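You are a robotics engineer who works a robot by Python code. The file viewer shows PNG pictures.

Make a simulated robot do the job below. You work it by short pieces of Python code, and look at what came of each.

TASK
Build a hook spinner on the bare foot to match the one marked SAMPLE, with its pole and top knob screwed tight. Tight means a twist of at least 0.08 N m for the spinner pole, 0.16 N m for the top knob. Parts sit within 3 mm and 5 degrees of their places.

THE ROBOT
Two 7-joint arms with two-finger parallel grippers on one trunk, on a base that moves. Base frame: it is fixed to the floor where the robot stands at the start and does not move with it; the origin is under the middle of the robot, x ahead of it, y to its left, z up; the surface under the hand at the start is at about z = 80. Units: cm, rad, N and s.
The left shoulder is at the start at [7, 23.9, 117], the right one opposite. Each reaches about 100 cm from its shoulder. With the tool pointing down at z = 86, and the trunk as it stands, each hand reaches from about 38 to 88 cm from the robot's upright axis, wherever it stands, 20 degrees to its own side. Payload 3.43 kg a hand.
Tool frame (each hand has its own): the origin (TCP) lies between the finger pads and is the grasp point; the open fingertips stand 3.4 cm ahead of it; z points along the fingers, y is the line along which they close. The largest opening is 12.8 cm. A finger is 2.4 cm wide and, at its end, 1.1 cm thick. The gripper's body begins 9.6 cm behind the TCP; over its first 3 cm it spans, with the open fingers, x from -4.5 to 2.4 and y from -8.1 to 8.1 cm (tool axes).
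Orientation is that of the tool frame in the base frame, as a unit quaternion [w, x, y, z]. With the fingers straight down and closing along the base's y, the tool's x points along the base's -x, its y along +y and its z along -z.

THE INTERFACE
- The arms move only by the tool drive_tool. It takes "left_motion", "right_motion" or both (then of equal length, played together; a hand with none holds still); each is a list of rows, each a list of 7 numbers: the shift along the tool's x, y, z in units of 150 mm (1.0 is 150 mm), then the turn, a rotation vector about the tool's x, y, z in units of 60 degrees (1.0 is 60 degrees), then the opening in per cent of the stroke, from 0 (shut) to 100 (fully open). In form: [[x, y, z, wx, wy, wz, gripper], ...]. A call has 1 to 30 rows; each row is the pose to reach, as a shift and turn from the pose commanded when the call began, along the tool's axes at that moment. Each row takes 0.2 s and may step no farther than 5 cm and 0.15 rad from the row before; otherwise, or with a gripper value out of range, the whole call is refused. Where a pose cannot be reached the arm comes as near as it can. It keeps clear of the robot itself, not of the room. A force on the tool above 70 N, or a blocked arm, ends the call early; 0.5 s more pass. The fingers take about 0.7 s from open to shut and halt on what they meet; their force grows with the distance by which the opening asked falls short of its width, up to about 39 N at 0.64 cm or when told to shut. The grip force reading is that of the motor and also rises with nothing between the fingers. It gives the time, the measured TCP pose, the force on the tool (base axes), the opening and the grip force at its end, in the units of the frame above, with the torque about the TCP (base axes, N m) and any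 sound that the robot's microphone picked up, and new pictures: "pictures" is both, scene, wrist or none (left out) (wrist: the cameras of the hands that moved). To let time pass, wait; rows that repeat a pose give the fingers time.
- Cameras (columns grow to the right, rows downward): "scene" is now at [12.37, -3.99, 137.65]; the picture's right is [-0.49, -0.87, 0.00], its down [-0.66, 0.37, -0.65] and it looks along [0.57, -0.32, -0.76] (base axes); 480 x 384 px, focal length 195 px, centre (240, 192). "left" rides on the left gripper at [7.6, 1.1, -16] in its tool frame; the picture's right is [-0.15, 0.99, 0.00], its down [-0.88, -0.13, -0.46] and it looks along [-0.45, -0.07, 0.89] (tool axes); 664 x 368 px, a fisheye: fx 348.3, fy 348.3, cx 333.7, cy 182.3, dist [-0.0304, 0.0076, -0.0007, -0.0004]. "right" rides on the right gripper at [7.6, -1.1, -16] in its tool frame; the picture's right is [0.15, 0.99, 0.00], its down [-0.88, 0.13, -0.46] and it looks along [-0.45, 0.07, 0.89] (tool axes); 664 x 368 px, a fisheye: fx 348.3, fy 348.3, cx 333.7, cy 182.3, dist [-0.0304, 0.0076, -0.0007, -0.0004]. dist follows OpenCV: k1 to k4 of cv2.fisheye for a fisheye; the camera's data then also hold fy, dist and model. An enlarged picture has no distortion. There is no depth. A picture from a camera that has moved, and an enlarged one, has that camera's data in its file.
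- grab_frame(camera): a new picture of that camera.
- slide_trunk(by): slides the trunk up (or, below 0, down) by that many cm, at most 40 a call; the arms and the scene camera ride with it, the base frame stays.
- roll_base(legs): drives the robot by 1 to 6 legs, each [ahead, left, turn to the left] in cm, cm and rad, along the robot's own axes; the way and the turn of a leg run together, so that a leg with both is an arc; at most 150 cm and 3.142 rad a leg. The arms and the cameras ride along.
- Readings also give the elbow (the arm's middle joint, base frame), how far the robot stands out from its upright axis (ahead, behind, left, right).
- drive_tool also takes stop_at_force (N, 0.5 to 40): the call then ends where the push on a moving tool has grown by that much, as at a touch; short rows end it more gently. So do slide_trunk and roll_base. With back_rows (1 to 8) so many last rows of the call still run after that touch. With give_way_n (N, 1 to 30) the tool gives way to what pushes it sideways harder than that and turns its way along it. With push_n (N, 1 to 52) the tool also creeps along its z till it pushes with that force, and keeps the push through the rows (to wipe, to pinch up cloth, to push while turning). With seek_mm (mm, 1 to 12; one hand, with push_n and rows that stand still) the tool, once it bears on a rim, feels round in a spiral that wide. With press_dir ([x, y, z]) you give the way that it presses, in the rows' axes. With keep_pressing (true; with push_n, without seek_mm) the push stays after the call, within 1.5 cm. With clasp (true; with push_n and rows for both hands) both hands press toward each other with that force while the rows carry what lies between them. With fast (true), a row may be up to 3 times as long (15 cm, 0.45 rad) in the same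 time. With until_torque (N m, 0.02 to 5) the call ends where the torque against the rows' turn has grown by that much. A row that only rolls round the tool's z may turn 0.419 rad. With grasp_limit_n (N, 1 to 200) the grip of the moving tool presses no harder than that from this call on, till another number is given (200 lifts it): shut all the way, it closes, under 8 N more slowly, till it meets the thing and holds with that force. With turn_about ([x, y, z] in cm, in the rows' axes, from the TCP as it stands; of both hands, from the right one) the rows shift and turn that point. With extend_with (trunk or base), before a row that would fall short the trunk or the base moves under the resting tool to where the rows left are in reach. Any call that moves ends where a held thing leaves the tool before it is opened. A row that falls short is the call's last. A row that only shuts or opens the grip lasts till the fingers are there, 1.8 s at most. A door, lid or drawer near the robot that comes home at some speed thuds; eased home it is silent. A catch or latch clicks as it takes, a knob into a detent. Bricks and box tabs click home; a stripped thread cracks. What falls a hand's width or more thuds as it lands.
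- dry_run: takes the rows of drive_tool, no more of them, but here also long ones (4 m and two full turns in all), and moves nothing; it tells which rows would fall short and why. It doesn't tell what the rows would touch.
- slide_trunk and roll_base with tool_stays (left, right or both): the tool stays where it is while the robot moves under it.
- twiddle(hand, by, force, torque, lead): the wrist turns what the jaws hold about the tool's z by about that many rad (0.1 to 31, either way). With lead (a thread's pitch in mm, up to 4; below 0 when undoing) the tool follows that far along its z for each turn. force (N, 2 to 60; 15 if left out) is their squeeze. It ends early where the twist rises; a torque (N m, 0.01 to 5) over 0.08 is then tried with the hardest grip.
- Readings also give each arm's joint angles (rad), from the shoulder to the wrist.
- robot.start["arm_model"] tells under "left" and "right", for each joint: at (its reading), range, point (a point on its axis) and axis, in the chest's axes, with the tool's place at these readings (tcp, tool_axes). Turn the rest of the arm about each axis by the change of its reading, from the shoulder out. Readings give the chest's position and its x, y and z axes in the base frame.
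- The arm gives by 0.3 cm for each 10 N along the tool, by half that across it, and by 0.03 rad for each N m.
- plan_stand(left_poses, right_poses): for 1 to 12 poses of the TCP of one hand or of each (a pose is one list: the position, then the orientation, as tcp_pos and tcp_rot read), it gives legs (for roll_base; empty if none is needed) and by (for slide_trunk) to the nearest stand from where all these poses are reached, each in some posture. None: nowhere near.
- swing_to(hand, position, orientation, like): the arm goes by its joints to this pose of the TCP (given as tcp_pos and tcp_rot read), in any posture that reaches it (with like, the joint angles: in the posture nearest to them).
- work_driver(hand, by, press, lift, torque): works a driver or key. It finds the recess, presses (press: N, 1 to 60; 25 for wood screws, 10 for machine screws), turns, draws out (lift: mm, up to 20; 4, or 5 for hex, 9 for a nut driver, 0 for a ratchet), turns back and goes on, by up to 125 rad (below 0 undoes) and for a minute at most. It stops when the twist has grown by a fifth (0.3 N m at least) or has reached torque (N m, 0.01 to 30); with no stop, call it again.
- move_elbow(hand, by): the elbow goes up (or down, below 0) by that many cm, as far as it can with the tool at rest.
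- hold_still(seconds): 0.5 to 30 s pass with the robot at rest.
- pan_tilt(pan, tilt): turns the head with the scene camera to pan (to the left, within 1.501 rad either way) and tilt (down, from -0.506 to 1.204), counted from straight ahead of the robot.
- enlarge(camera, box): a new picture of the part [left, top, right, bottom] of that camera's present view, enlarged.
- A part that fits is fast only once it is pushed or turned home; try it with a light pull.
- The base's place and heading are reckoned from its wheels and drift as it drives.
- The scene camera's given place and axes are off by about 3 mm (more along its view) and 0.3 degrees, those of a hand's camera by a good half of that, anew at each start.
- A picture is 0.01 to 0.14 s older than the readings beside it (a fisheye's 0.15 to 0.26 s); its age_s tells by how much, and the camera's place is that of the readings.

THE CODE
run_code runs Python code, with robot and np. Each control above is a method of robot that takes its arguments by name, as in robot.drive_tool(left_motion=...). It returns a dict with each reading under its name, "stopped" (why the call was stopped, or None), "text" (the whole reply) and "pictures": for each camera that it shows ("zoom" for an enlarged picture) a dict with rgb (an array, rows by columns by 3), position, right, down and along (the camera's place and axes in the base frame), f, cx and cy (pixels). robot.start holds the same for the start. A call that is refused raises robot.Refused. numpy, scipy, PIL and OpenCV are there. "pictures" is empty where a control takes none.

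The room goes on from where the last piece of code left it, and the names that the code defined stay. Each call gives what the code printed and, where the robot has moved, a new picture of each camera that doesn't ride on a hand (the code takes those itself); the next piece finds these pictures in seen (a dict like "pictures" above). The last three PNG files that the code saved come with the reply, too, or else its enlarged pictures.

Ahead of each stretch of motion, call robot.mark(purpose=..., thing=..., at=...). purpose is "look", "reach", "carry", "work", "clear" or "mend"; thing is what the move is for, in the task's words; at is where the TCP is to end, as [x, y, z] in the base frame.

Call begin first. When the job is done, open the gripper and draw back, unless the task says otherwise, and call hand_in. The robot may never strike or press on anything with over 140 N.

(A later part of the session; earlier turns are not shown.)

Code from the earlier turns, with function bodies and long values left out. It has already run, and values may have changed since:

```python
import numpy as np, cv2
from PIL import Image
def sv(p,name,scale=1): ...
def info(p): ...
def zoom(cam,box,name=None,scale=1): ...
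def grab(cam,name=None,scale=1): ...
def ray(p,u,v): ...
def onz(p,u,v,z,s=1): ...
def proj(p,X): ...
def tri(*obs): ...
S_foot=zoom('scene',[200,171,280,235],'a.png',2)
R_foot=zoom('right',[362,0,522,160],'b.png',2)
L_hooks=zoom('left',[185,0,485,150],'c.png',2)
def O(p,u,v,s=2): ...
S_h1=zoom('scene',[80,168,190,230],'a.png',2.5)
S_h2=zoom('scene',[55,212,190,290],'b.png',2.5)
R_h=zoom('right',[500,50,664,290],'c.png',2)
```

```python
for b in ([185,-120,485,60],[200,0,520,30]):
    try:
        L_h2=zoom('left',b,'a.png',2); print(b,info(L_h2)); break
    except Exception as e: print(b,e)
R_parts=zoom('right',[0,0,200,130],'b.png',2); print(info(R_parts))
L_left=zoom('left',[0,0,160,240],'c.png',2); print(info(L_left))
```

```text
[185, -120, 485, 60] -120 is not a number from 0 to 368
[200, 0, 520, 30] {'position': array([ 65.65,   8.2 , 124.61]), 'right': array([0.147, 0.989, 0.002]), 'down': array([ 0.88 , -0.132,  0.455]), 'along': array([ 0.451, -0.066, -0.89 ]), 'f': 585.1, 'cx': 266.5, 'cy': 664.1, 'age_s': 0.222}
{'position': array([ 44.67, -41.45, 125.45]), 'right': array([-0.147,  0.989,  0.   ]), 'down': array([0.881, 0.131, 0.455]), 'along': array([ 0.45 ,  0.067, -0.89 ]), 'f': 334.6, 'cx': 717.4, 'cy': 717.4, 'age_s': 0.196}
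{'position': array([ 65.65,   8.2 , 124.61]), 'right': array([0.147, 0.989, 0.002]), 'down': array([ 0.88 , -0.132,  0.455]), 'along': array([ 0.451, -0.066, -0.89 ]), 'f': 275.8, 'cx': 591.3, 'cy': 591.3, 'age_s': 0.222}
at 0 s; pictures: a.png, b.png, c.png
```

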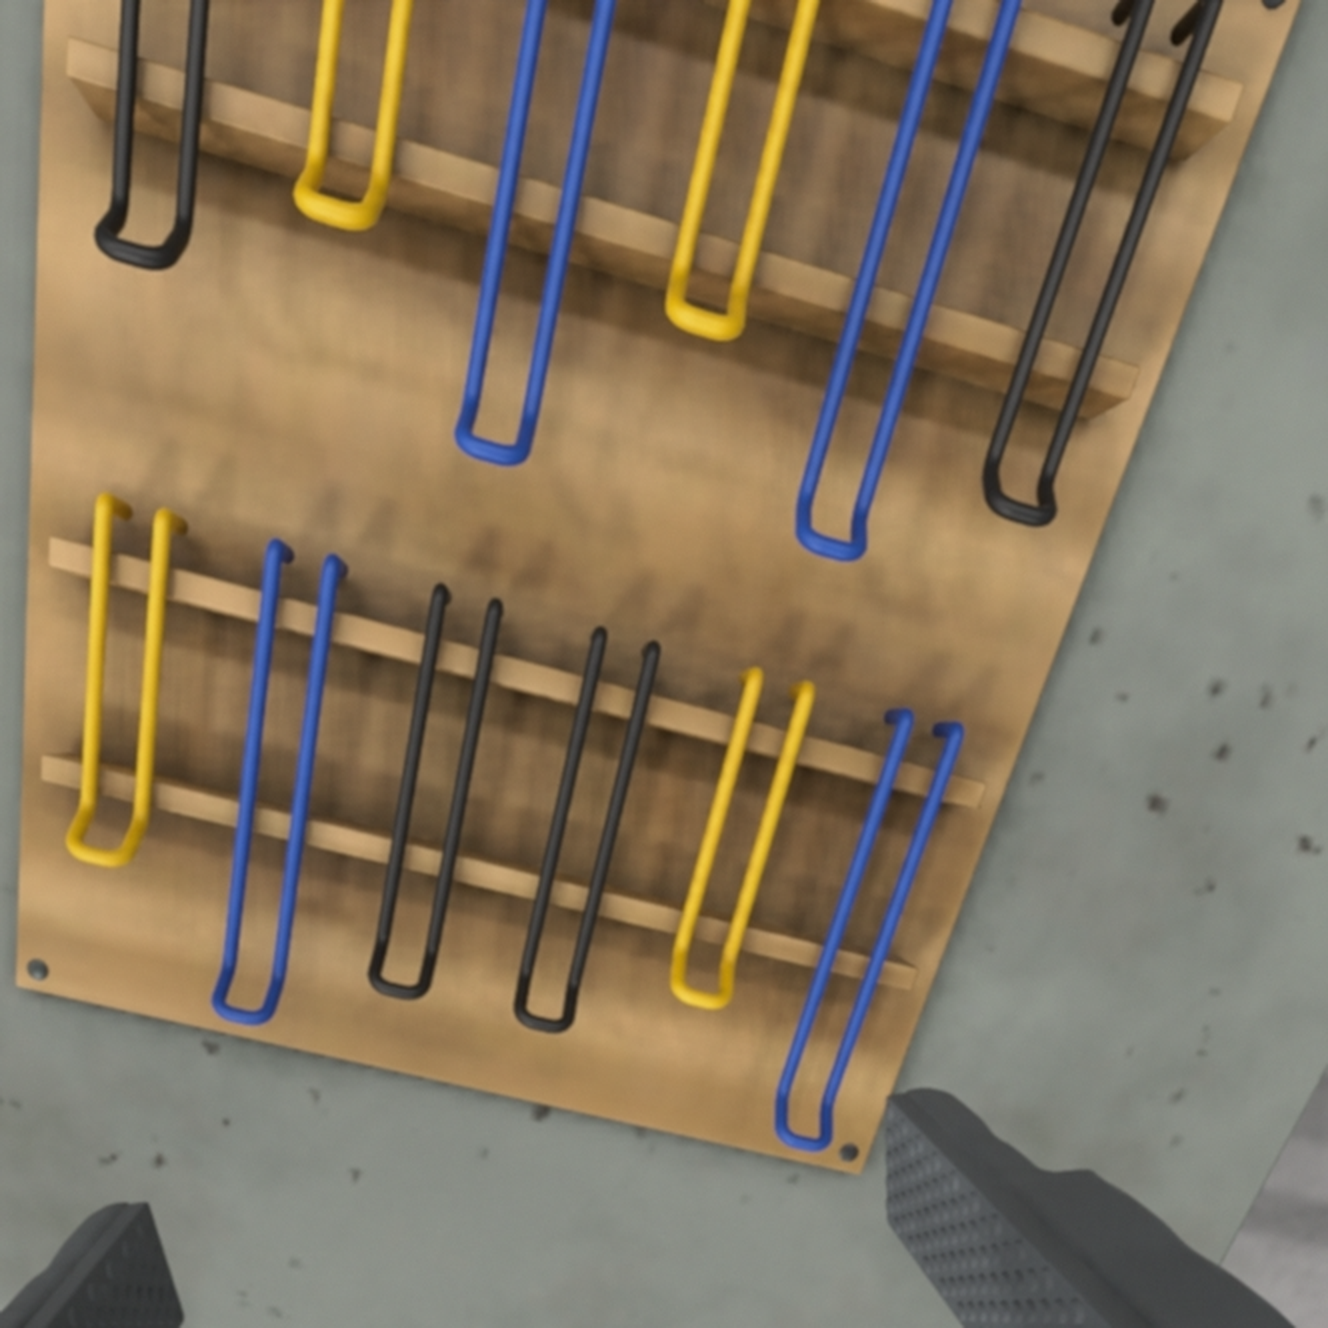

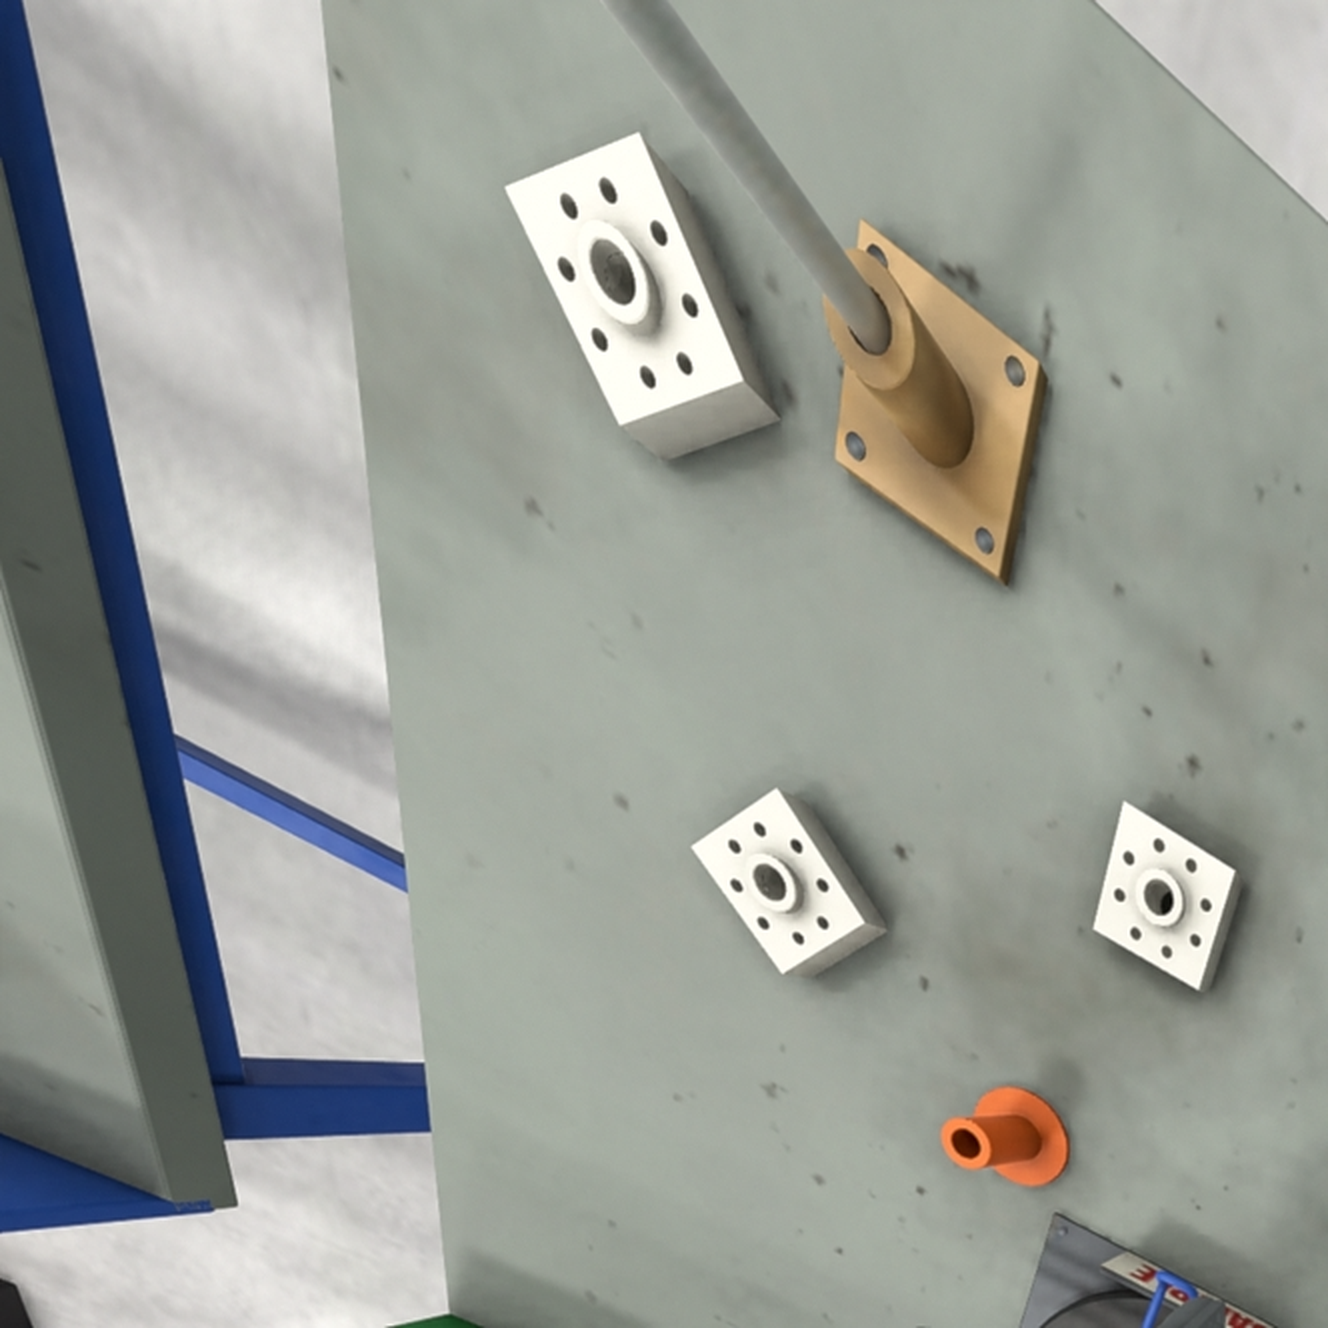

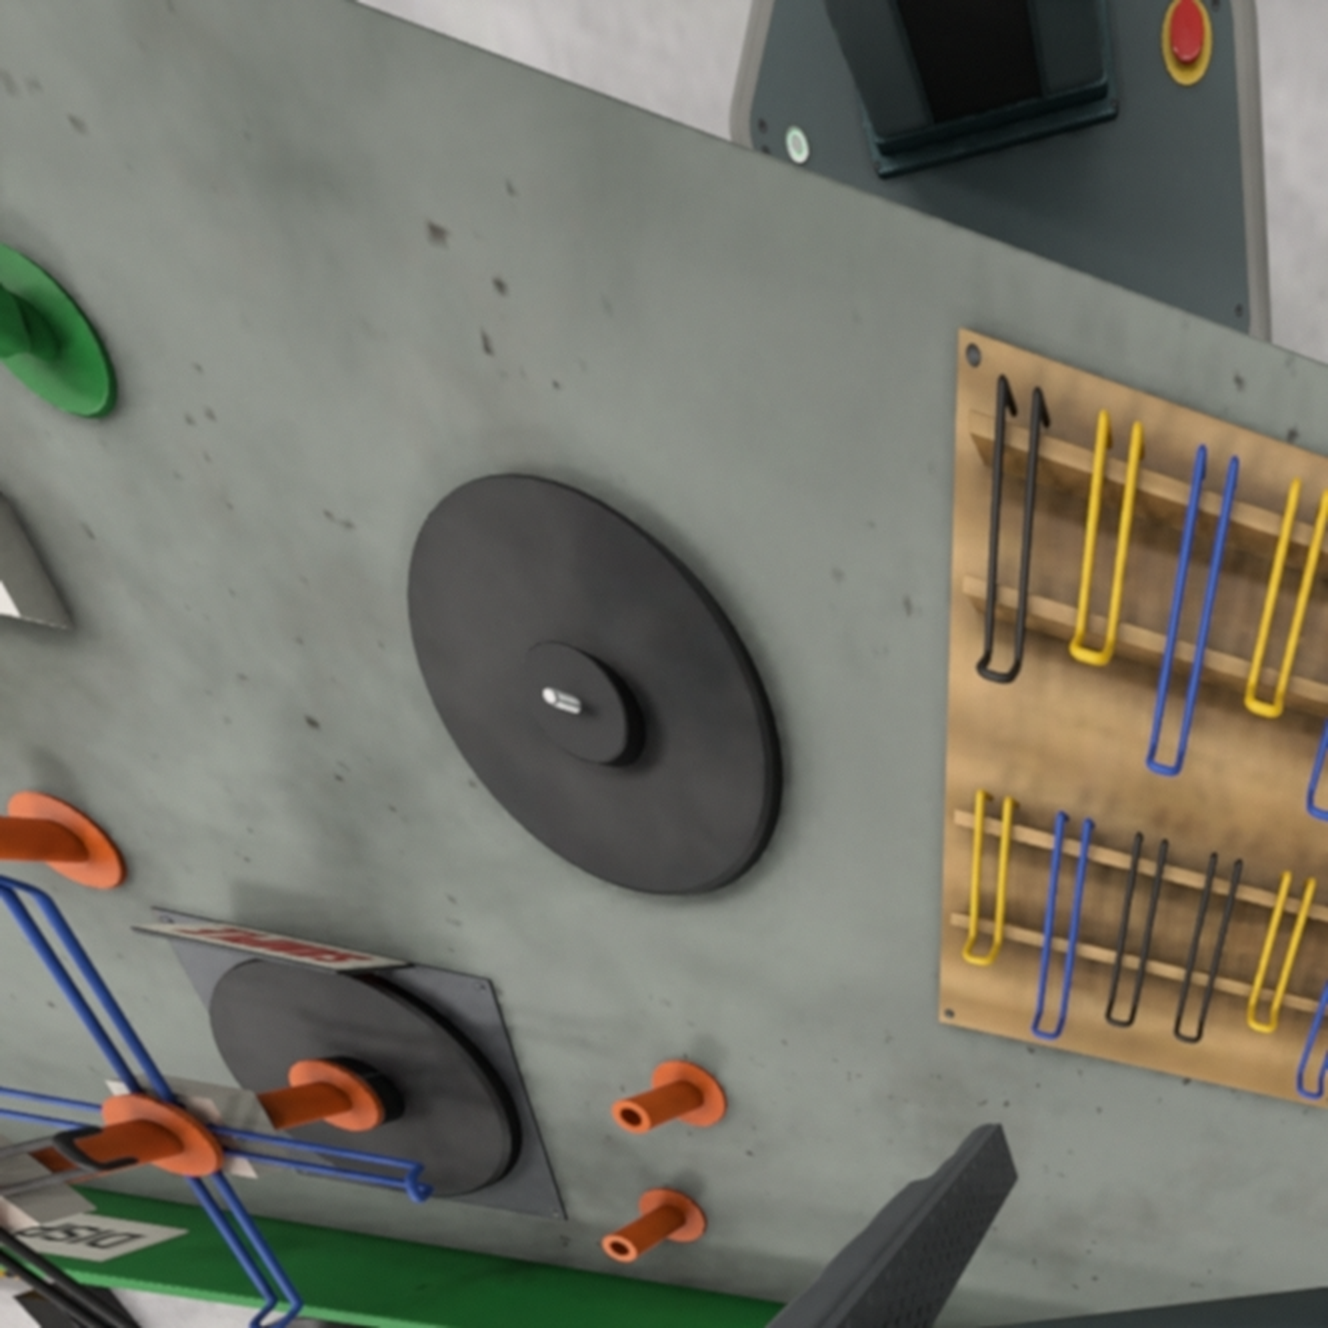

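```python
S_pole=zoom('scene',[345,140,465,236]); S_knob=zoom('scene',[295,170,375,234])
print('rack screw FR',tri(O(L_hooks,117,736),O(S_h1,1123,295,2.5)))
print('rack screw FL',tri(O(L_hooks,1001,935),O(R_h,453,1127)))
print('rack screw NR',tri(O(L_left,973,355),O(R_h,660,197),O(S_h2,1088,606,2.5)))
print('rack screw NL',tri(O(R_h,1132,611),O(S_h2,58,749,2.5)))
print('stud',tri(O(S_foot,486,306),O(R_foot,640,821),O(L_left,548,695)))
# hub 1 corners
for a,b in zip([(363,245),(573,214),(686,385),(464,419)],[(1200,991),(1093,929),(1125,801),(1236,871)]):
    print('hub1',tri(O(S_knob,*a,2.5),O(R_parts,*b)))
for a,b in zip([(69,187),(186,219),(173,289),(50,250)],[(784,974),(692,847),(779,788),(868,923)]):
    print('hub2',tri(O(S_pole,*a),O(R_parts,*b)))
for a,b in zip([(198,533),(270,636),(388,620)],[(984,540),(1015,370),(876,255)]):
    print('holder screw',tri(O(S_pole,*a),O(R_parts,*b)))
S_sp=zoom('scene',[196,115,276,179],'a.png',2.5)
R_sp=zoom('right',[300,180,400,270],'b.png',1.5)
S_sp3=zoom('scene',[300,135,380,199],'c.png',2.5)
```

```text
rack screw FR (array([ 70.592, -10.497,  80.917]), [0.14405104292573728, 0.14405104292572224])
rack screw FL (array([81.978, 18.337, 80.631]), [0.0696866917406991, 0.0696866917406996])
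rack screw NR (array([39.571,  1.564, 80.414]), [0.22453213859124893, 0.028075288593697456, 0.22182633447487385])
rack screw NL (array([51.046, 31.378, 80.028]), [0.04122612739435834, 0.041226127394376706])
stud (array([ 50.181, -25.459,  84.464]), [0.06802993772205056, 0.05636647616046492, 0.05360299321851666])
hub1 (array([ 41.546, -54.897,  82.277]), [0.19171595589069373, 0.19171595589069024])
hub1 (array([ 39.652, -60.363,  82.325]), [0.16013573795103406, 0.16013573795102595])
hub1 (array([ 34.212, -58.443,  82.287]), [0.19364437400201945, 0.19364437400205137])
hub1 (array([ 36.121, -53.039,  82.19 ]), [0.16070277714119674, 0.16070277714123718])
hub2 (array([ 44.066, -76.857,  82.492]), [0.23304530827279224, 0.23304530827277165])
hub2 (array([ 39.22 , -79.676,  82.764]), [0.2699227606834635, 0.2699227606834651])
hub2 (array([ 36.216, -74.912,  82.585]), [0.2839836705522398, 0.28398367055223006])
hub2 (array([ 41.106, -71.764,  82.703]), [0.24829451317019224, 0.24829451317018453])
holder screw (array([ 25.964, -64.515,  81.23 ]), [0.22785529023161294, 0.22785529023161386])
holder screw (array([ 20.912, -62.582,  81.142]), [0.23715425999012726, 0.2371542599901155])
holder screw (array([ 18.937, -67.499,  81.315]), [0.24026800684306956, 0.2402680068430679])
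at 0 s; pictures: a.png, b.png, c.png
```

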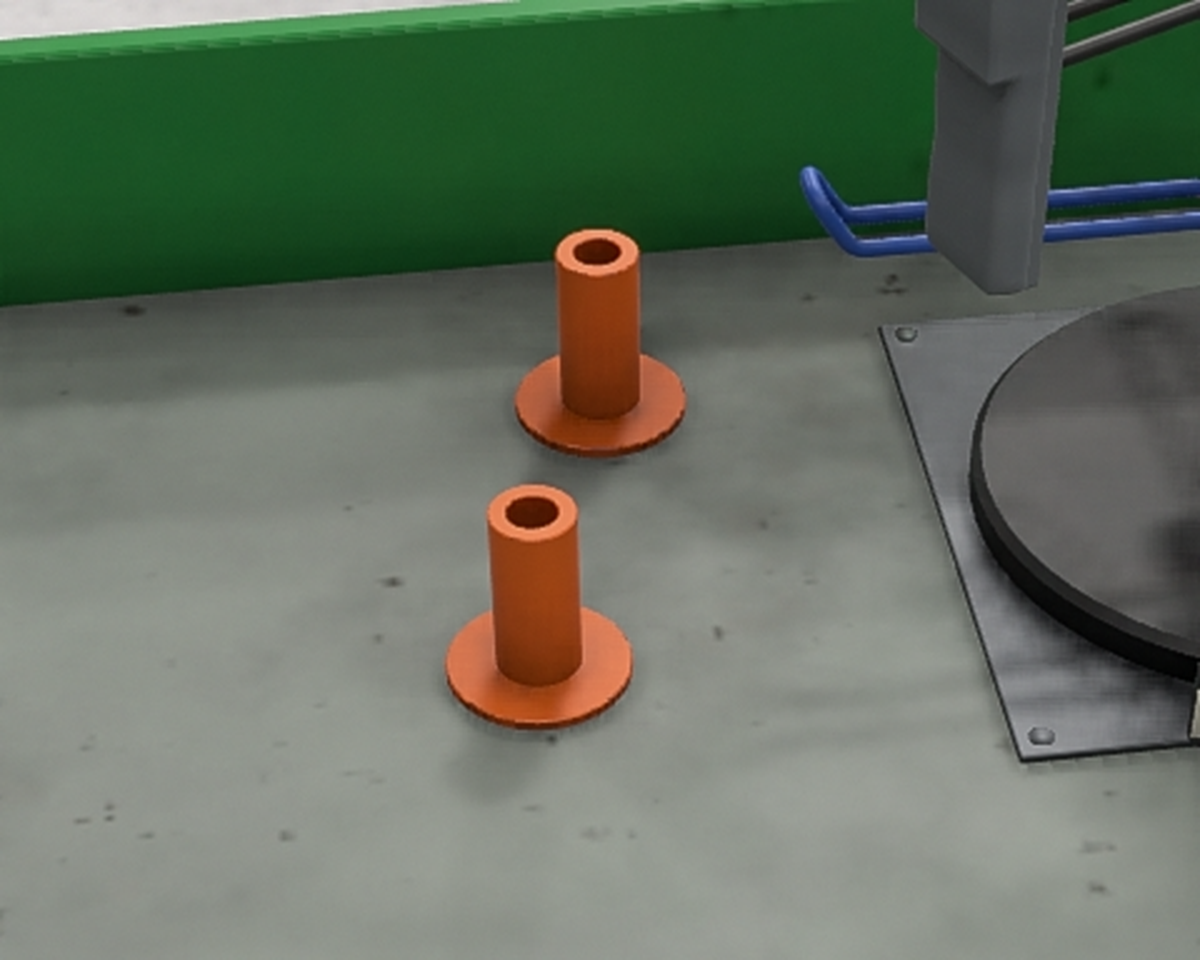

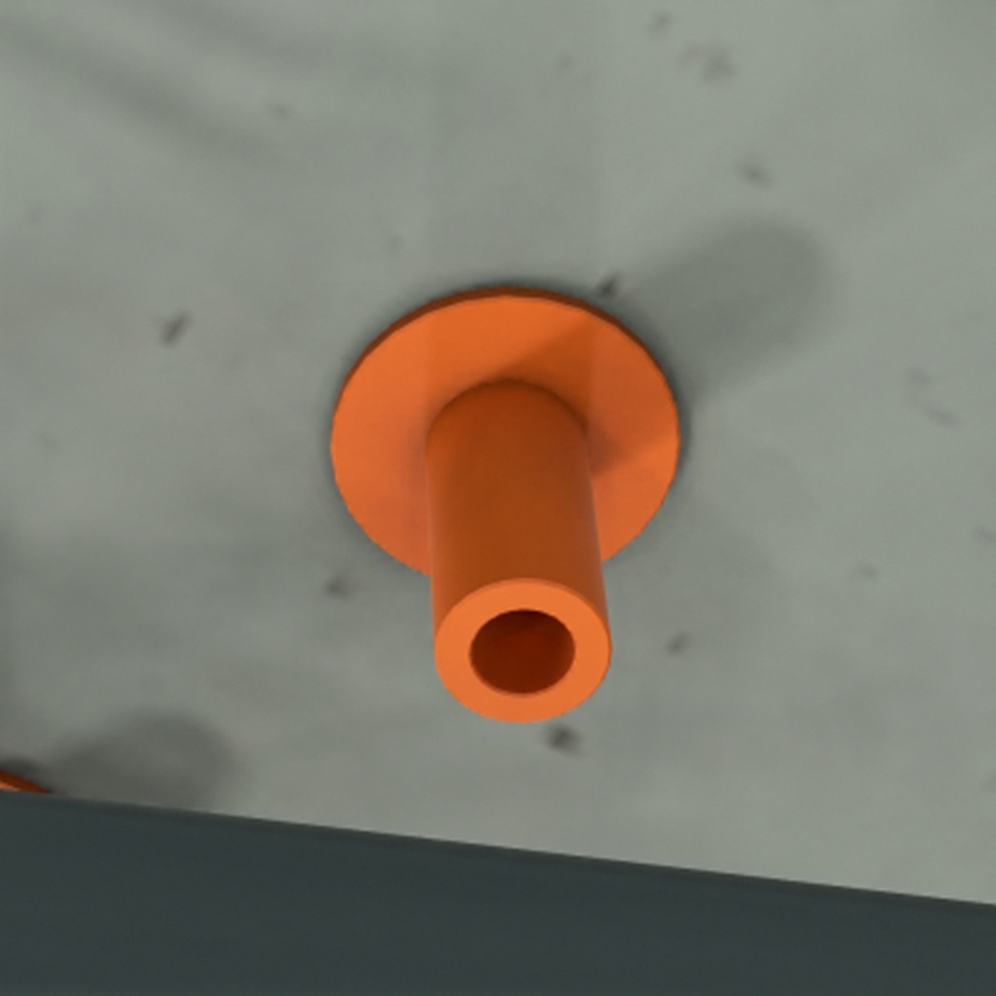

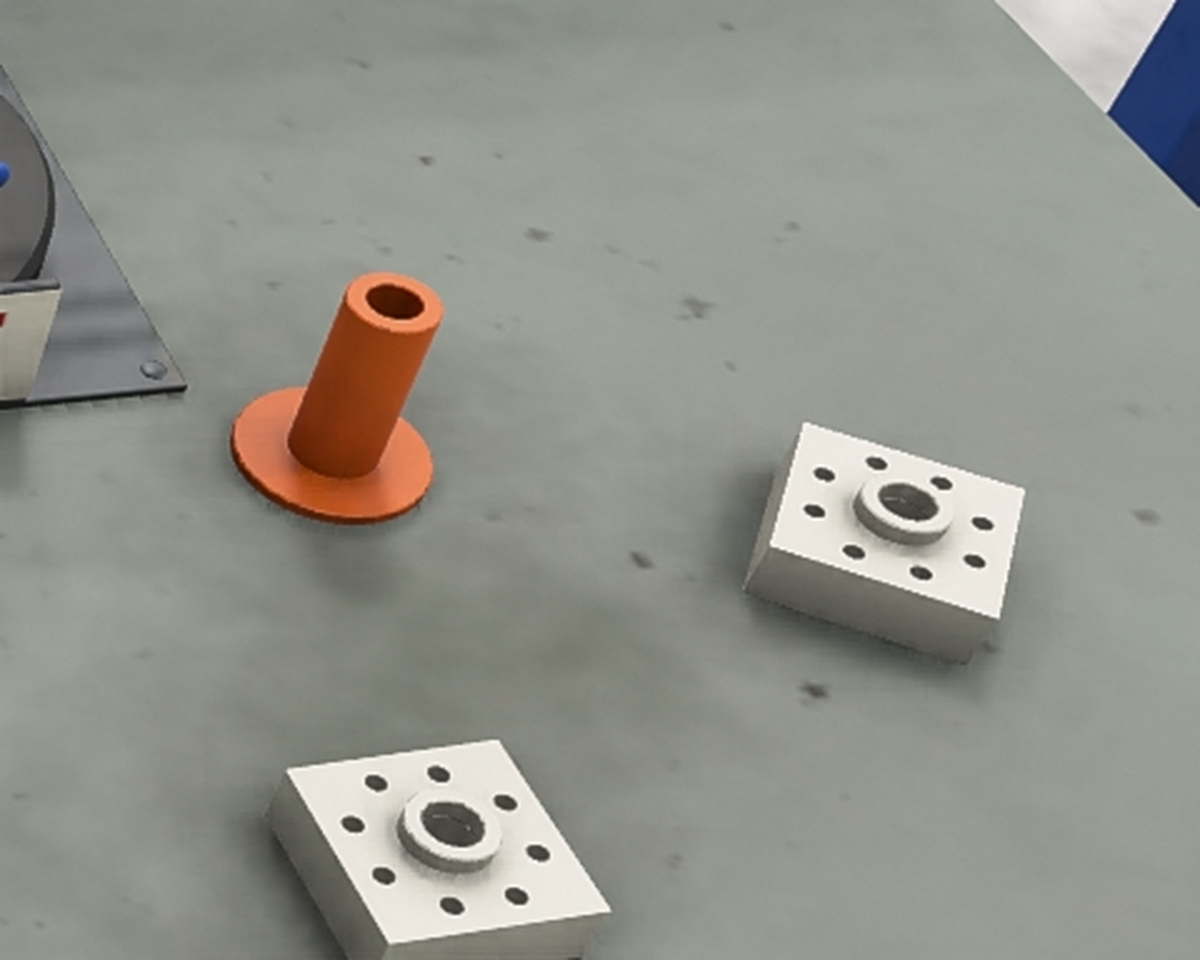

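```python
from scipy import ndimage as ndi
from scipy.spatial.transform import Rotation as Rot
from scipy.optimize import least_squares
from scipy.spatial import cKDTree
def rectify(p,z,x0,x1,y0,y1,res):
    xs=np.arange(x1,x0,-res); ys=np.arange(y1,y0,-res)
    Xg,Yg=np.meshgrid(xs,ys,indexing='ij')
    P=np.stack([Xg.ravel(),Yg.ravel(),np.full(Xg.size,z)],1)
    uv=proj(p,P); front=((P-p['position'])@p['along'])>0.1
    uv[~front]=-100
    m=uv.reshape(Xg.shape+(2,)).astype(np.float32)
    im=cv2.remap(p['rgb'],m[...,0],m[...,1],cv2.INTER_CUBIC,borderValue=(255,0,255))
    return im,xs,ys
def specks(p,z=80.,res=0.04,thr=0.035):
    h,w=p['rgb'].shape[:2]
    C=[]
    for u,v in [(0,0),(w,0),(0,h),(w,h),(w/2,0),(w/2,h),(0,h/2),(w,h/2)]:
        o,d=ray(p,u,v); t=(z-o[2])/d[2] if d[2]<-0.05 else 200; C.append(o+d*min(t,200))
    C=np.array(C); x0,x1=max(C[:,0].min(),5),min(C[:,0].max(),110); y0,y1=max(C[:,1].min(),-95),min(C[:,1].max(),50)
    if x1-x0<3 or y1-y0<3: return []
    im,xs,ys=rectify(p,z,x0,x1,y0,y1,res)
    f=im.astype(np.float32); g=np.log(f.mean(2)+1)
    bg=cv2.medianBlur(im,31).astype(np.float32)
    ok=(np.abs(f[...,0]-f[...,2])<18)&(np.abs(f[...,1]-f[...,0])<20)&(bg[...,1]-bg[...,0]>1.5)&(bg.mean(2)>85)&(bg.mean(2)<200)
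    ok=cv2.erode(ok.astype(np.uint8),np.ones((25,25),np.uint8),borderValue=0)>0
    d=cv2.GaussianBlur(g,(0,0),0.4/res)-cv2.GaussianBlur(g,(0,0),0.14/res)
    mx=(d==ndi.maximum_filter(d,21))&(d>thr)&ok
    out=[]
    for i,j in zip(*np.nonzero(mx)):
        if i<13 or j<13 or i>=d.shape[0]-13 or j>=d.shape[1]-13: continue
        ring=d[i-12:i+13,j-12:j+13].copy(); ring[4:-4,4:-4]=0
        if ring.max()>0.5*d[i,j]: continue
        di=0.5*(d[i-1,j]-d[i+1,j])/(d[i-1,j]-2*d[i,j]+d[i+1,j]); dj=0.5*(d[i,j-1]-d[i,j+1])/(d[i,j-1]-2*d[i,j]+d[i,j+1])
        X=np.array([xs[0]-(i+di)*res,ys[0]-(j+dj)*res,z]); uv=proj(p,X)[0]
        out.append((uv[0],uv[1],d[i,j]))
    return out
views=[]  # (camera, station, picture)
for x in range(40,440,80):
    for y in range(115,300,60):
        views.append(('scene',0,zoom('scene',[x,y,x+90,y+72])))
for cam in ('left','right'):
    for x in range(0,560,110):
        for y in (0,80,160):
            views.append((cam,0,zoom(cam,[x,y,min(x+120,664),y+100])))
SP=[]
for cam,st,p in views:
    for u,v,s in specks(p): SP.append((cam,st,p,u,v,s))
from collections import Counter
print(Counter(s[0] for s in SP))
import matplotlib; matplotlib.use('Agg'); import matplotlib.pyplot as plt
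plt.figure(figsize=(14,10))
for cam,c in (('scene','r'),('left','g'),('right','b')):
    P=np.array([onz(s[2],s[3],s[4],80.) for s in SP if s[0]==cam]); plt.plot(-P[:,1],P[:,0],c+'.',ms=4)
plt.axis('equal'); plt.grid(); plt.tight_layout(); plt.savefig('a.png'); plt.close()
```

```text
Counter({'scene': 164, 'right': 128, 'left': 96})
Traceback (most recent call last):
  File "code8", line 51, in <module>
    import matplotlib; matplotlib.use('Agg'); import matplotlib.pyplot as plt
    ^^^^^^^^^^^^^^^^^
ModuleNotFoundError: No module named 'matplotlib'
at 0 s; pictures: 078_zoom.png, 079_zoom.png, 080_zoom.png
```

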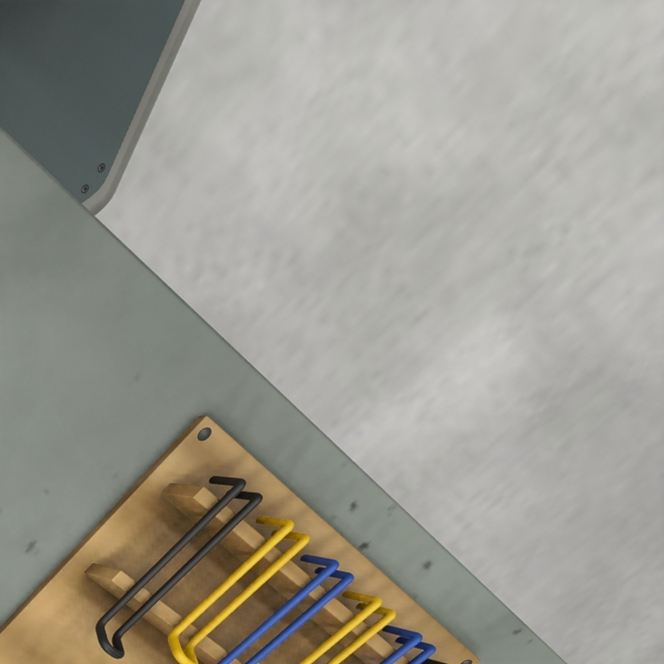

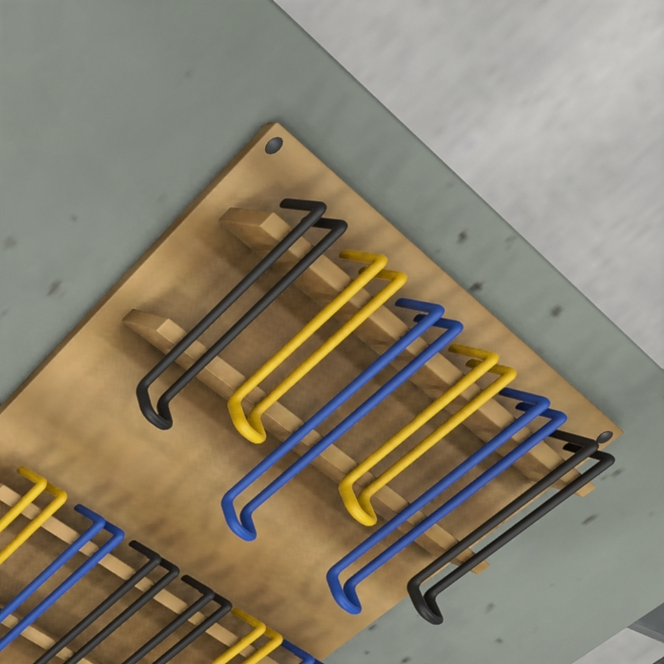

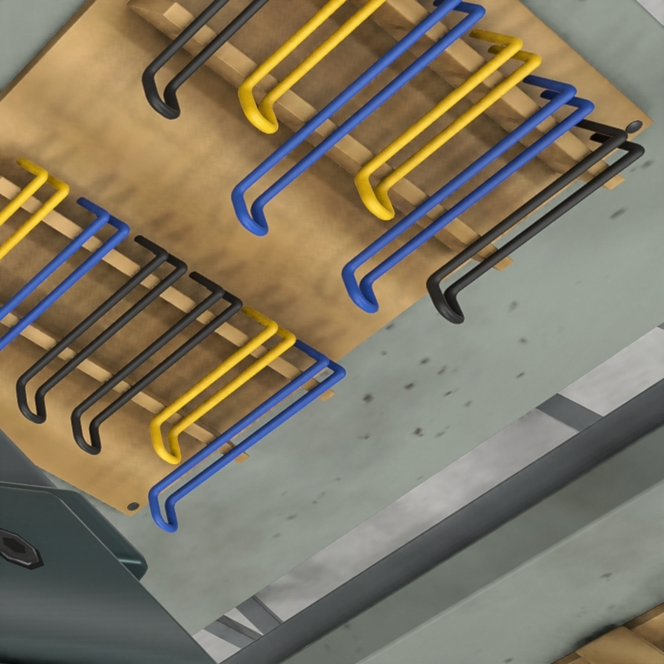

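```python
CAL={'scene':np.zeros(6),'left':np.zeros(6),'right':np.zeros(6)}
def corr(p,cam,d=None):
    d=CAL[cam] if d is None else d
    R=np.stack([p['right'],p['down'],p['along']],1)
    U,_,Vt=np.linalg.svd(R); R=U@Vt
    q=dict(p); q['position']=np.array(p['position'])+R@d[:3]
    R2=R@Rot.from_rotvec(d[3:]).as_matrix()
    q['right'],q['down'],q['along']=R2[:,0],R2[:,1],R2[:,2]
    return q
def camdir(p,u,v):
    return np.array([(u-p['cx'])/p['f'],(v-p['cy'])/p['f'],1.])
def cluster(SP,zt,tol):
    P=np.array([onz(corr(s[2],s[0]),s[3],s[4],zt) for s in SP])
    from scipy.cluster.hierarchy import fcluster,linkage
    lab=fcluster(linkage(P[:,:2],'complete'),tol,'distance')
    G=[]
    for l in set(lab):
        idx=np.nonzero(lab==l)[0]
        keys={}
        for i in idx: keys.setdefault(SP[i][:2],[]).append(i)
        if len(keys)>=2: G.append([v[int(np.argmax([SP[i][2]['f'] for i in v]))] for v in keys.values()])
    return G
def bundle(SP,G,extra=[],zt0=80.,verbose=True):
    cams=['scene','left','right']
    idx=[i for g in G for i in g]; gid=np.array([k for k,g in enumerate(G) for i in g])
    ci=np.array([cams.index(SP[i][0]) for i in idx])
    R0=np.array([np.stack([SP[i][2]['right'],SP[i][2]['down'],SP[i][2]['along']],1) for i in idx])
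    P0=np.array([SP[i][2]['position'] for i in idx]); D=np.array([camdir(SP[i][2],SP[i][3],SP[i][4]) for i in idx])
    cnt=np.bincount(gid)
    def pts(x):
        d=x[:18].reshape(3,6); Rd=Rot.from_rotvec(d[:,3:]).as_matrix()
        o=P0+np.einsum('nij,nj->ni',R0,d[ci,:3]); dd=np.einsum('nij,njk,nk->ni',R0,Rd[ci],D)
        X=o+dd*((x[18]-o[:,2])/dd[:,2])[:,None]
        M=np.stack([np.bincount(gid,X[:,k])/cnt for k in range(2)],1)
        return X[:,:2]-M[gid]
    sig=np.array([[.2,.2,.35,.004,.004,.004]]+[[.12,.12,.2,.0025,.0025,.0025]]*2).ravel()
    def res(x):
        r=pts(x).ravel()/0.03
        r=np.sign(r)*np.sqrt(2*np.log1p(r**2/2))
        e=[]
        for obs in extra:
            X,dist=tri(*[(corr(p,c,x[6*cams.index(c):6*cams.index(c)+6]),u,v) for c,(p,u,v) in obs]); e+=list(np.array(dist)/0.04)
        return np.r_[r,e,x[:18]/sig,(x[18]-80)/0.5]
    x0=np.r_[CAL['scene'],CAL['left'],CAL['right'],zt0]
    s=least_squares(res,x0,x_scale=np.r_[sig,0.2])
    for k,c in enumerate(cams): CAL[c]=s.x[6*k:6*k+6].copy()
    r=np.linalg.norm(pts(s.x),axis=1)
    sd=np.sqrt(np.diag(np.linalg.inv(s.jac.T@s.jac)))
    if verbose:
        print(len(G),'groups; med res',np.median(r),'zt',s.x[18],'+-',sd[18])
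        for k,c in enumerate(cams): print(c,CAL[c][:3],np.degrees(CAL[c][3:]),'sd',sd[6*k:6*k+3],np.degrees(sd[6*k+3:6*k+6]))
    return s.x[18]
G=cluster(SP,80.2,0.8); ZT=bundle(SP,G)
G=cluster(SP,ZT,0.3); ZT=bundle(SP,G,zt0=ZT)
Image.fromarray(rectify(corr(grab('scene'),'scene'),ZT,0,110,-100,50,0.125)[0]).save('a.png')
```

```text
93 groups; med res 0.005756682590685963 zt 79.98282074592146 +- 0.1634025588592253
scene [ 0.149 -0.118  0.679] [-0.188 -0.124  0.374] sd [0.101 0.102 0.163] [0.028 0.058 0.062]
left [ 0.101 -0.001 -0.144] [0.031 0.162 0.056] sd [0.107 0.091 0.128] [0.024 0.042 0.072]
right [-0.01  -0.041 -0.021] [-0.032  0.093  0.089] sd [0.105 0.089 0.13 ] [0.033 0.041 0.072]
111 groups; med res 0.0060959849865876775 zt 79.98576387905216 +- 0.16296378996409755
scene [ 0.14  -0.107  0.672] [-0.182 -0.112  0.372] sd [0.1   0.1   0.162] [0.016 0.056 0.061]
left [ 0.098 -0.007 -0.143] [0.033 0.157 0.055] sd [0.107 0.09  0.127] [0.023 0.04  0.072]
right [-0.013 -0.032 -0.024] [-0.017  0.094  0.088] sd [0.105 0.088 0.129] [0.024 0.039 0.072]
at 0 s; pictures: a.png
```

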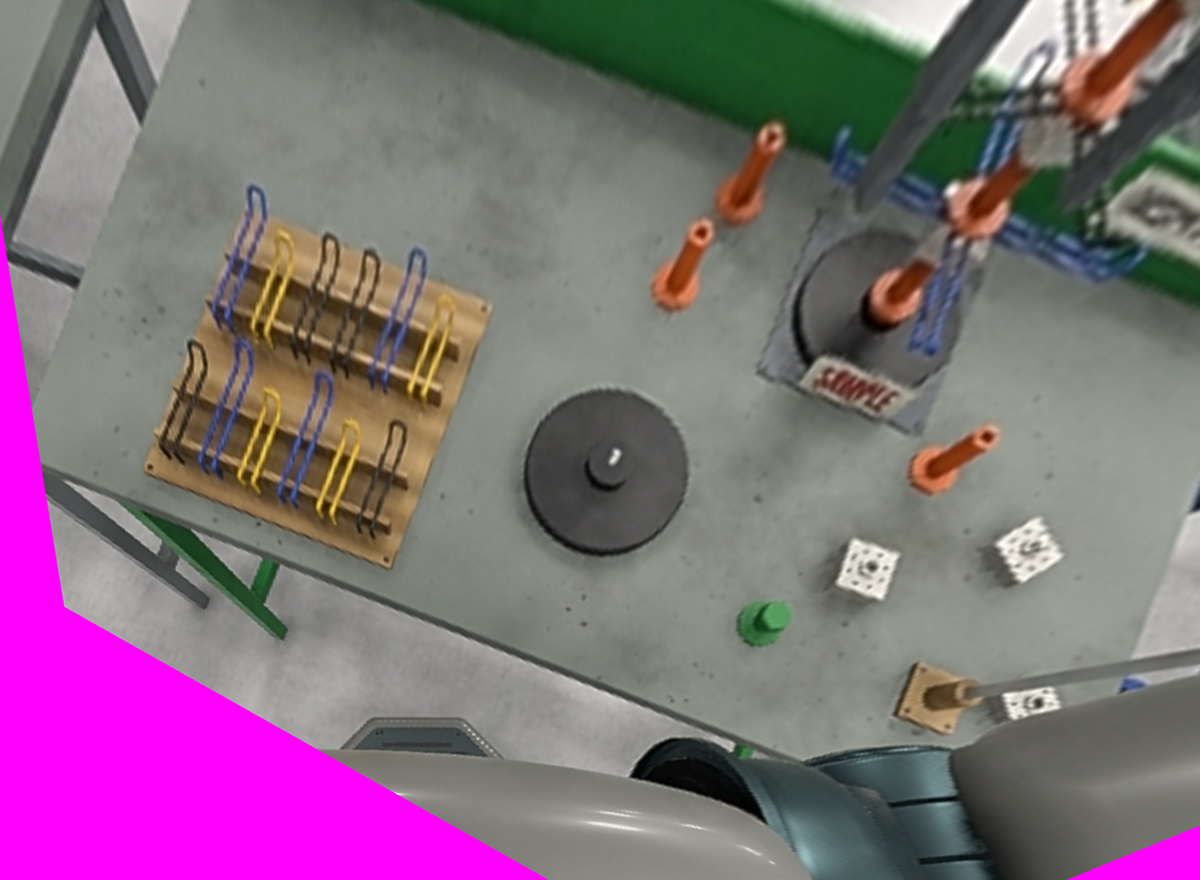

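```python
def camof(p):
    return p['cam']
for p in (S_foot,S_h1,S_h2,S_pole,S_knob,S_sp,S_sp3): p['cam']='scene'
for p in (R_foot,R_h,R_parts,R_sp): p['cam']='right'
for p in (L_hooks,L_h2,L_left): p['cam']='left'
def zoom(cam,box,name=None,scale=1):
    p=robot.enlarge(camera=cam,box=[float(b) for b in box])['pictures']['zoom']; p['cam']=cam
    if name: sv(p,name,scale)
    return p
def grab(cam,name=None,scale=1):
    p=robot.grab_frame(camera=cam)['pictures'][cam]; p['cam']=cam
    if name: sv(p,name,scale)
    return p
def C(p): return corr(p,p['cam'])
def O(p,u,v,s=2): return (C(p),(u+.5)/s-.5,(v+.5)/s-.5)
def T(*o):
    X,r=tri(*o); return X,np.round(r,3)
def Z(p,u,v,s,z): return onz(*O(p,u,v,s),z)
print('stud',T(O(S_foot,486,306),O(R_foot,640,821),O(L_left,548,695)))
print('rack screw FR',T(O(L_hooks,117,736),O(S_h1,1123,295,2.5)))
print('rack screw FL',T(O(L_hooks,1001,935),O(R_h,453,1127)))
print('rack screw NR',T(O(L_left,973,355),O(R_h,660,197),O(S_h2,1088,606,2.5)))
print('rack screw NL',T(O(R_h,1132,611),O(S_h2,58,749,2.5)))
for a,b in zip([(363,245),(573,214),(686,385),(464,419)],[(1200,991),(1093,929),(1125,801),(1236,871)]):
    print('hub1',T(O(S_knob,*a,2.5),O(R_parts,*b)))
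print('hub1 collar',T(O(S_knob,527,299,2.5),O(R_parts,1158,895)))
for a,b in zip([(804,423),(1025,490),(999,617),(770,545)],[(784,974),(692,847),(779,788),(868,923)]):
    print('hub2',T(O(S_sp3,*a,2.5),O(R_parts,*b)))
for a,b in zip([(198,533),(270,636),(388,620)],[(984,540),(1015,370),(876,255)]):
    print('holder screw',T(O(S_pole,*a),O(R_parts,*b)))
print('holder top',T(O(S_pole,339,526),O(R_parts,869,320)))
print('sp1 top',T(O(S_sp,532,512,2.5),O(R_sp,522,651,1.5),O(L_left,631,1114)))
print('sp2 top',T(O(S_sp,597,251,2.5),O(L_left,619,1247)))
print('sp3 top',T(O(S_sp3,395,301,2.5),O(R_parts,965,1142)))
print('hub3',[Z(R_parts,u,v,2,82.0) for u,v in [(505,187),(639,132),(744,379),(621,425)]])
print('hub1 holes',[Z(S_knob,u,v,2.5,82.0) for u,v in [(451,258),(514,248),(580,277),(613,328),(591,371),(527,381),(459,350),(428,299)]])
S_s1=zoom('scene',[252,72,332,136]);S_s2=zoom('scene',[245,110,325,174])
print('sample plate',[Z(S_s2,u,v,2.5,80.3) for u,v in [(171,409),(757,358),(978,744),(307,811)]])
```

```text
stud (array([ 50.122, -25.366,  84.407]), array([0.02 , 0.016, 0.007]))
rack screw FR (array([ 70.626, -10.556,  80.653]), array([0.003, 0.003]))
rack screw FL (array([82.034, 18.594, 80.622]), array([0.007, 0.007]))
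rack screw NR (array([39.603,  1.59 , 80.609]), array([0.009, 0.015, 0.021]))
rack screw NL (array([50.991, 30.714, 80.659]), array([0.044, 0.044]))
hub1 (array([ 41.545, -54.885,  81.762]), array([0.077, 0.077]))
hub1 (array([ 39.643, -60.394,  81.753]), array([0.009, 0.009]))
hub1 (array([ 34.183, -58.386,  81.832]), array([0.022, 0.022]))
hub1 (array([ 36.1  , -52.956,  81.786]), array([0.023, 0.023]))
hub1 collar (array([ 37.825, -56.678,  82.366]), array([0.05, 0.05]))
hub2 (array([ 44.109, -77.12 ,  81.742]), array([0.031, 0.031]))
hub2 (array([ 39.179, -80.162,  81.729]), array([0.023, 0.023]))
hub2 (array([ 36.182, -75.068,  81.883]), array([0.046, 0.046]))
hub2 (array([ 41.099, -72.048,  81.868]), array([0.064, 0.064]))
holder screw (array([ 25.932, -64.406,  80.817]), array([0.003, 0.003]))
holder screw (array([ 20.902, -62.411,  80.809]), array([0.005, 0.005]))
holder screw (array([ 18.924, -67.329,  80.954]), array([0.026, 0.026]))
holder top (array([ 22.434, -65.924,  84.441]), array([0.015, 0.015]))
sp1 top (array([ 73.599, -34.236,  85.777]), array([0.046, 0.095, 0.135]))
sp2 top (array([ 84.186, -42.087,  85.836]), array([0.046, 0.046]))
sp3 top (array([ 50.728, -66.222,  85.852]), array([0.032, 0.032]))
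hub3 [array([ 19.99 , -80.054,  82.   ]), array([ 18.018, -74.678,  82.   ]), array([ 23.379, -72.676,  82.   ]), array([ 25.37 , -78.038,  82.   ])]
hub1 holes [array([ 39.955, -56.344,  82.   ]), array([ 39.416, -57.975,  82.   ]), array([ 37.89 , -58.676,  82.   ]), array([ 36.282, -58.105,  82.   ]), array([ 35.563, -56.582,  82.   ]), array([ 36.105, -54.992,  82.   ]), array([ 37.642, -54.285,  82.   ]), array([ 39.235, -54.839,  82.   ])]
sample plate [array([ 82.452, -52.814,  80.3  ]), array([ 75.043, -71.757,  80.3  ]), array([ 56.099, -64.331,  80.3  ]), array([ 63.498, -45.397,  80.3  ])]
at 0 s; pictures: 082_zoom.png, 083_zoom.png
```

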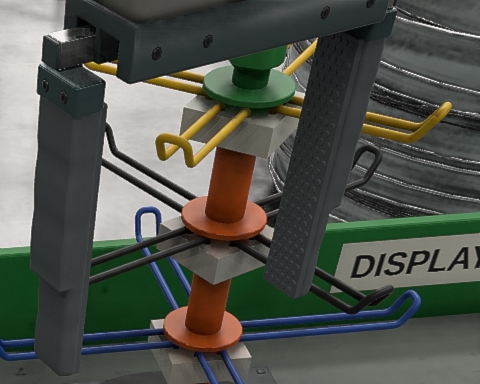

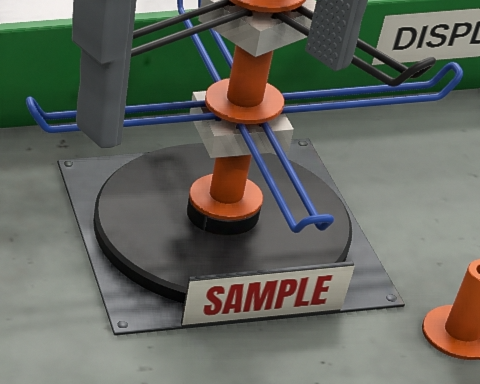

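```python
def onaxis(o3,xy):
    o,d=ray(*o3); t=((np.array(xy)-o[:2])@d[:2])/(d[:2]@d[:2]); X=o+t*d; return X, np.linalg.norm(X[:2]-xy)
SA=np.array([69.27,-58.57])
for n,o in [('fl1',O(S_s2,566,490,2.5)),('fl2',O(S_s2,612,248,2.5)),('fl2',O(S_s1,508,820,2.5)),('fl3',O(S_s1,561,542,2.5)),('knobfl',O(S_s1,623,212,2.5))]:
    print(n,onaxis(o,SA))
PH=np.array([22.43,-65.9])
print('pole top',onaxis(O(S_pole,748,98),PH),'shoulder',onaxis(O(S_pole,715,132),PH))
FT=np.array([50.12,-25.37])
print('boss top',onaxis(O(S_foot,486,338),FT), 'boss R', Z(S_foot,393,338,2,83.1),Z(S_foot,580,338,2,83.1))
print('stud w',Z(S_foot,472,325,2,83.7),Z(S_foot,501,325,2,83.7))
print('foot',Z(S_foot,155,390,2,81.2),Z(S_foot,819,390,2,81.2))
# hook geometry: far row
for n,a,b,c in [('Y bendR',(191,228),(1006,587),(328,677)),('Y bendL',(256,244),(951,592),(358,696)),('B bendR',(377,277),(842,605),(411,732)),('B bendL',(439,294),(786,610),(439,751))]:
    print(n,T(O(L_hooks,*a),O(S_h1,*b,2.5),O(R_h,*c)))
print('Y pegtipR',T(O(S_h1,1021,622,2.5),O(R_h,299,661)))
print('B pegtipR',T(O(S_h1,860,641,2.5),O(R_h,380,714)))
print('Y tip',T(O(L_hooks,185,614),O(S_h1,992,328,2.5),O(R_h,193,881)))
print('B tip',T(O(L_hooks,342,788),O(S_h1,855,258,2.5)))
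print('K tip',T(O(L_hooks,511,760),O(S_h1,696,316,2.5),O(R_h,316,1004)))
print('rail1 top corners',T(O(L_hooks,131,266),O(S_h1,1064,548,2.5)),T(O(L_hooks,129,293),O(S_h1,1064,536,2.5)))
print('rail2 top corners',T(O(L_hooks,123,501),O(S_h1,1075,407,2.5)),T(O(L_hooks,121,527),O(S_h1,1075,395,2.5)))
a=zoom('scene',[410,135,460,175],'a.png',2); b=zoom('scene',[228,188,254,209],'b.png',2); c=zoom('right',[430,65,474,109],'c.png',1.5)
S_ptop=a
```

```text
fl1 (array([ 69.24 , -58.601,  83.177]), np.float64(0.04264358180349631))
fl2 (array([ 69.252, -58.589,  91.429]), np.float64(0.026435611278219192))
fl2 (array([ 69.225, -58.617,  91.372]), np.float64(0.064914065340148))
fl3 (array([ 69.235, -58.606,  99.546]), np.float64(0.05005654803903491))
knobfl (array([ 69.261, -58.58 , 107.803]), np.float64(0.01343962788532019))
pole top (array([ 22.451, -65.897, 106.656]), np.float64(0.021624403412093735)) shoulder (array([ 22.459, -65.895, 105.317]), np.float64(0.02978678327918837))
boss top (array([ 50.134, -25.345,  82.913]), np.float64(0.02861598628723953)) boss R [ 51.359 -22.895  83.1  ] [ 48.638 -27.676  83.1  ]
stud w [ 50.216 -24.924  83.7  ] [ 49.796 -25.66   83.7  ]
foot [ 54.49  -16.421  81.2  ] [ 44.67  -33.679  81.2  ]
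Y bendR (array([57.885, -3.06 , 83.067]), array([0.01 , 0.026, 0.02 ]))
Y bendL (array([58.495, -1.469, 83.101]), array([0.034, 0.041, 0.025]))
B bendR (array([59.71 ,  1.589, 83.061]), array([0.028, 0.035, 0.031]))
B bendL (array([60.348,  3.164, 83.1  ]), array([0.044, 0.042, 0.024]))
Y pegtipR (array([57.916, -2.993, 81.209]), array([0.032, 0.032]))
B pegtipR (array([59.732,  1.657, 81.188]), array([0.021, 0.021]))
Y tip (array([67.064, -5.704, 84.816]), array([0.081, 0.096, 0.088]))
B tip (array([72.73 , -2.559, 84.682]), array([0.091, 0.091]))
K tip (array([72.577,  2.817, 84.756]), array([0.09 , 0.114, 0.087]))
rail1 top corners (array([58.477, -5.025, 83.034]), array([0.063, 0.063])) (array([59.036, -5.239, 82.959]), array([0.007, 0.007]))
rail2 top corners (array([63.975, -7.164, 83.049]), array([0.063, 0.063])) (array([64.606, -7.404, 82.974]), array([0.013, 0.013]))
at 0 s; pictures: a.png, b.png, c.png
```

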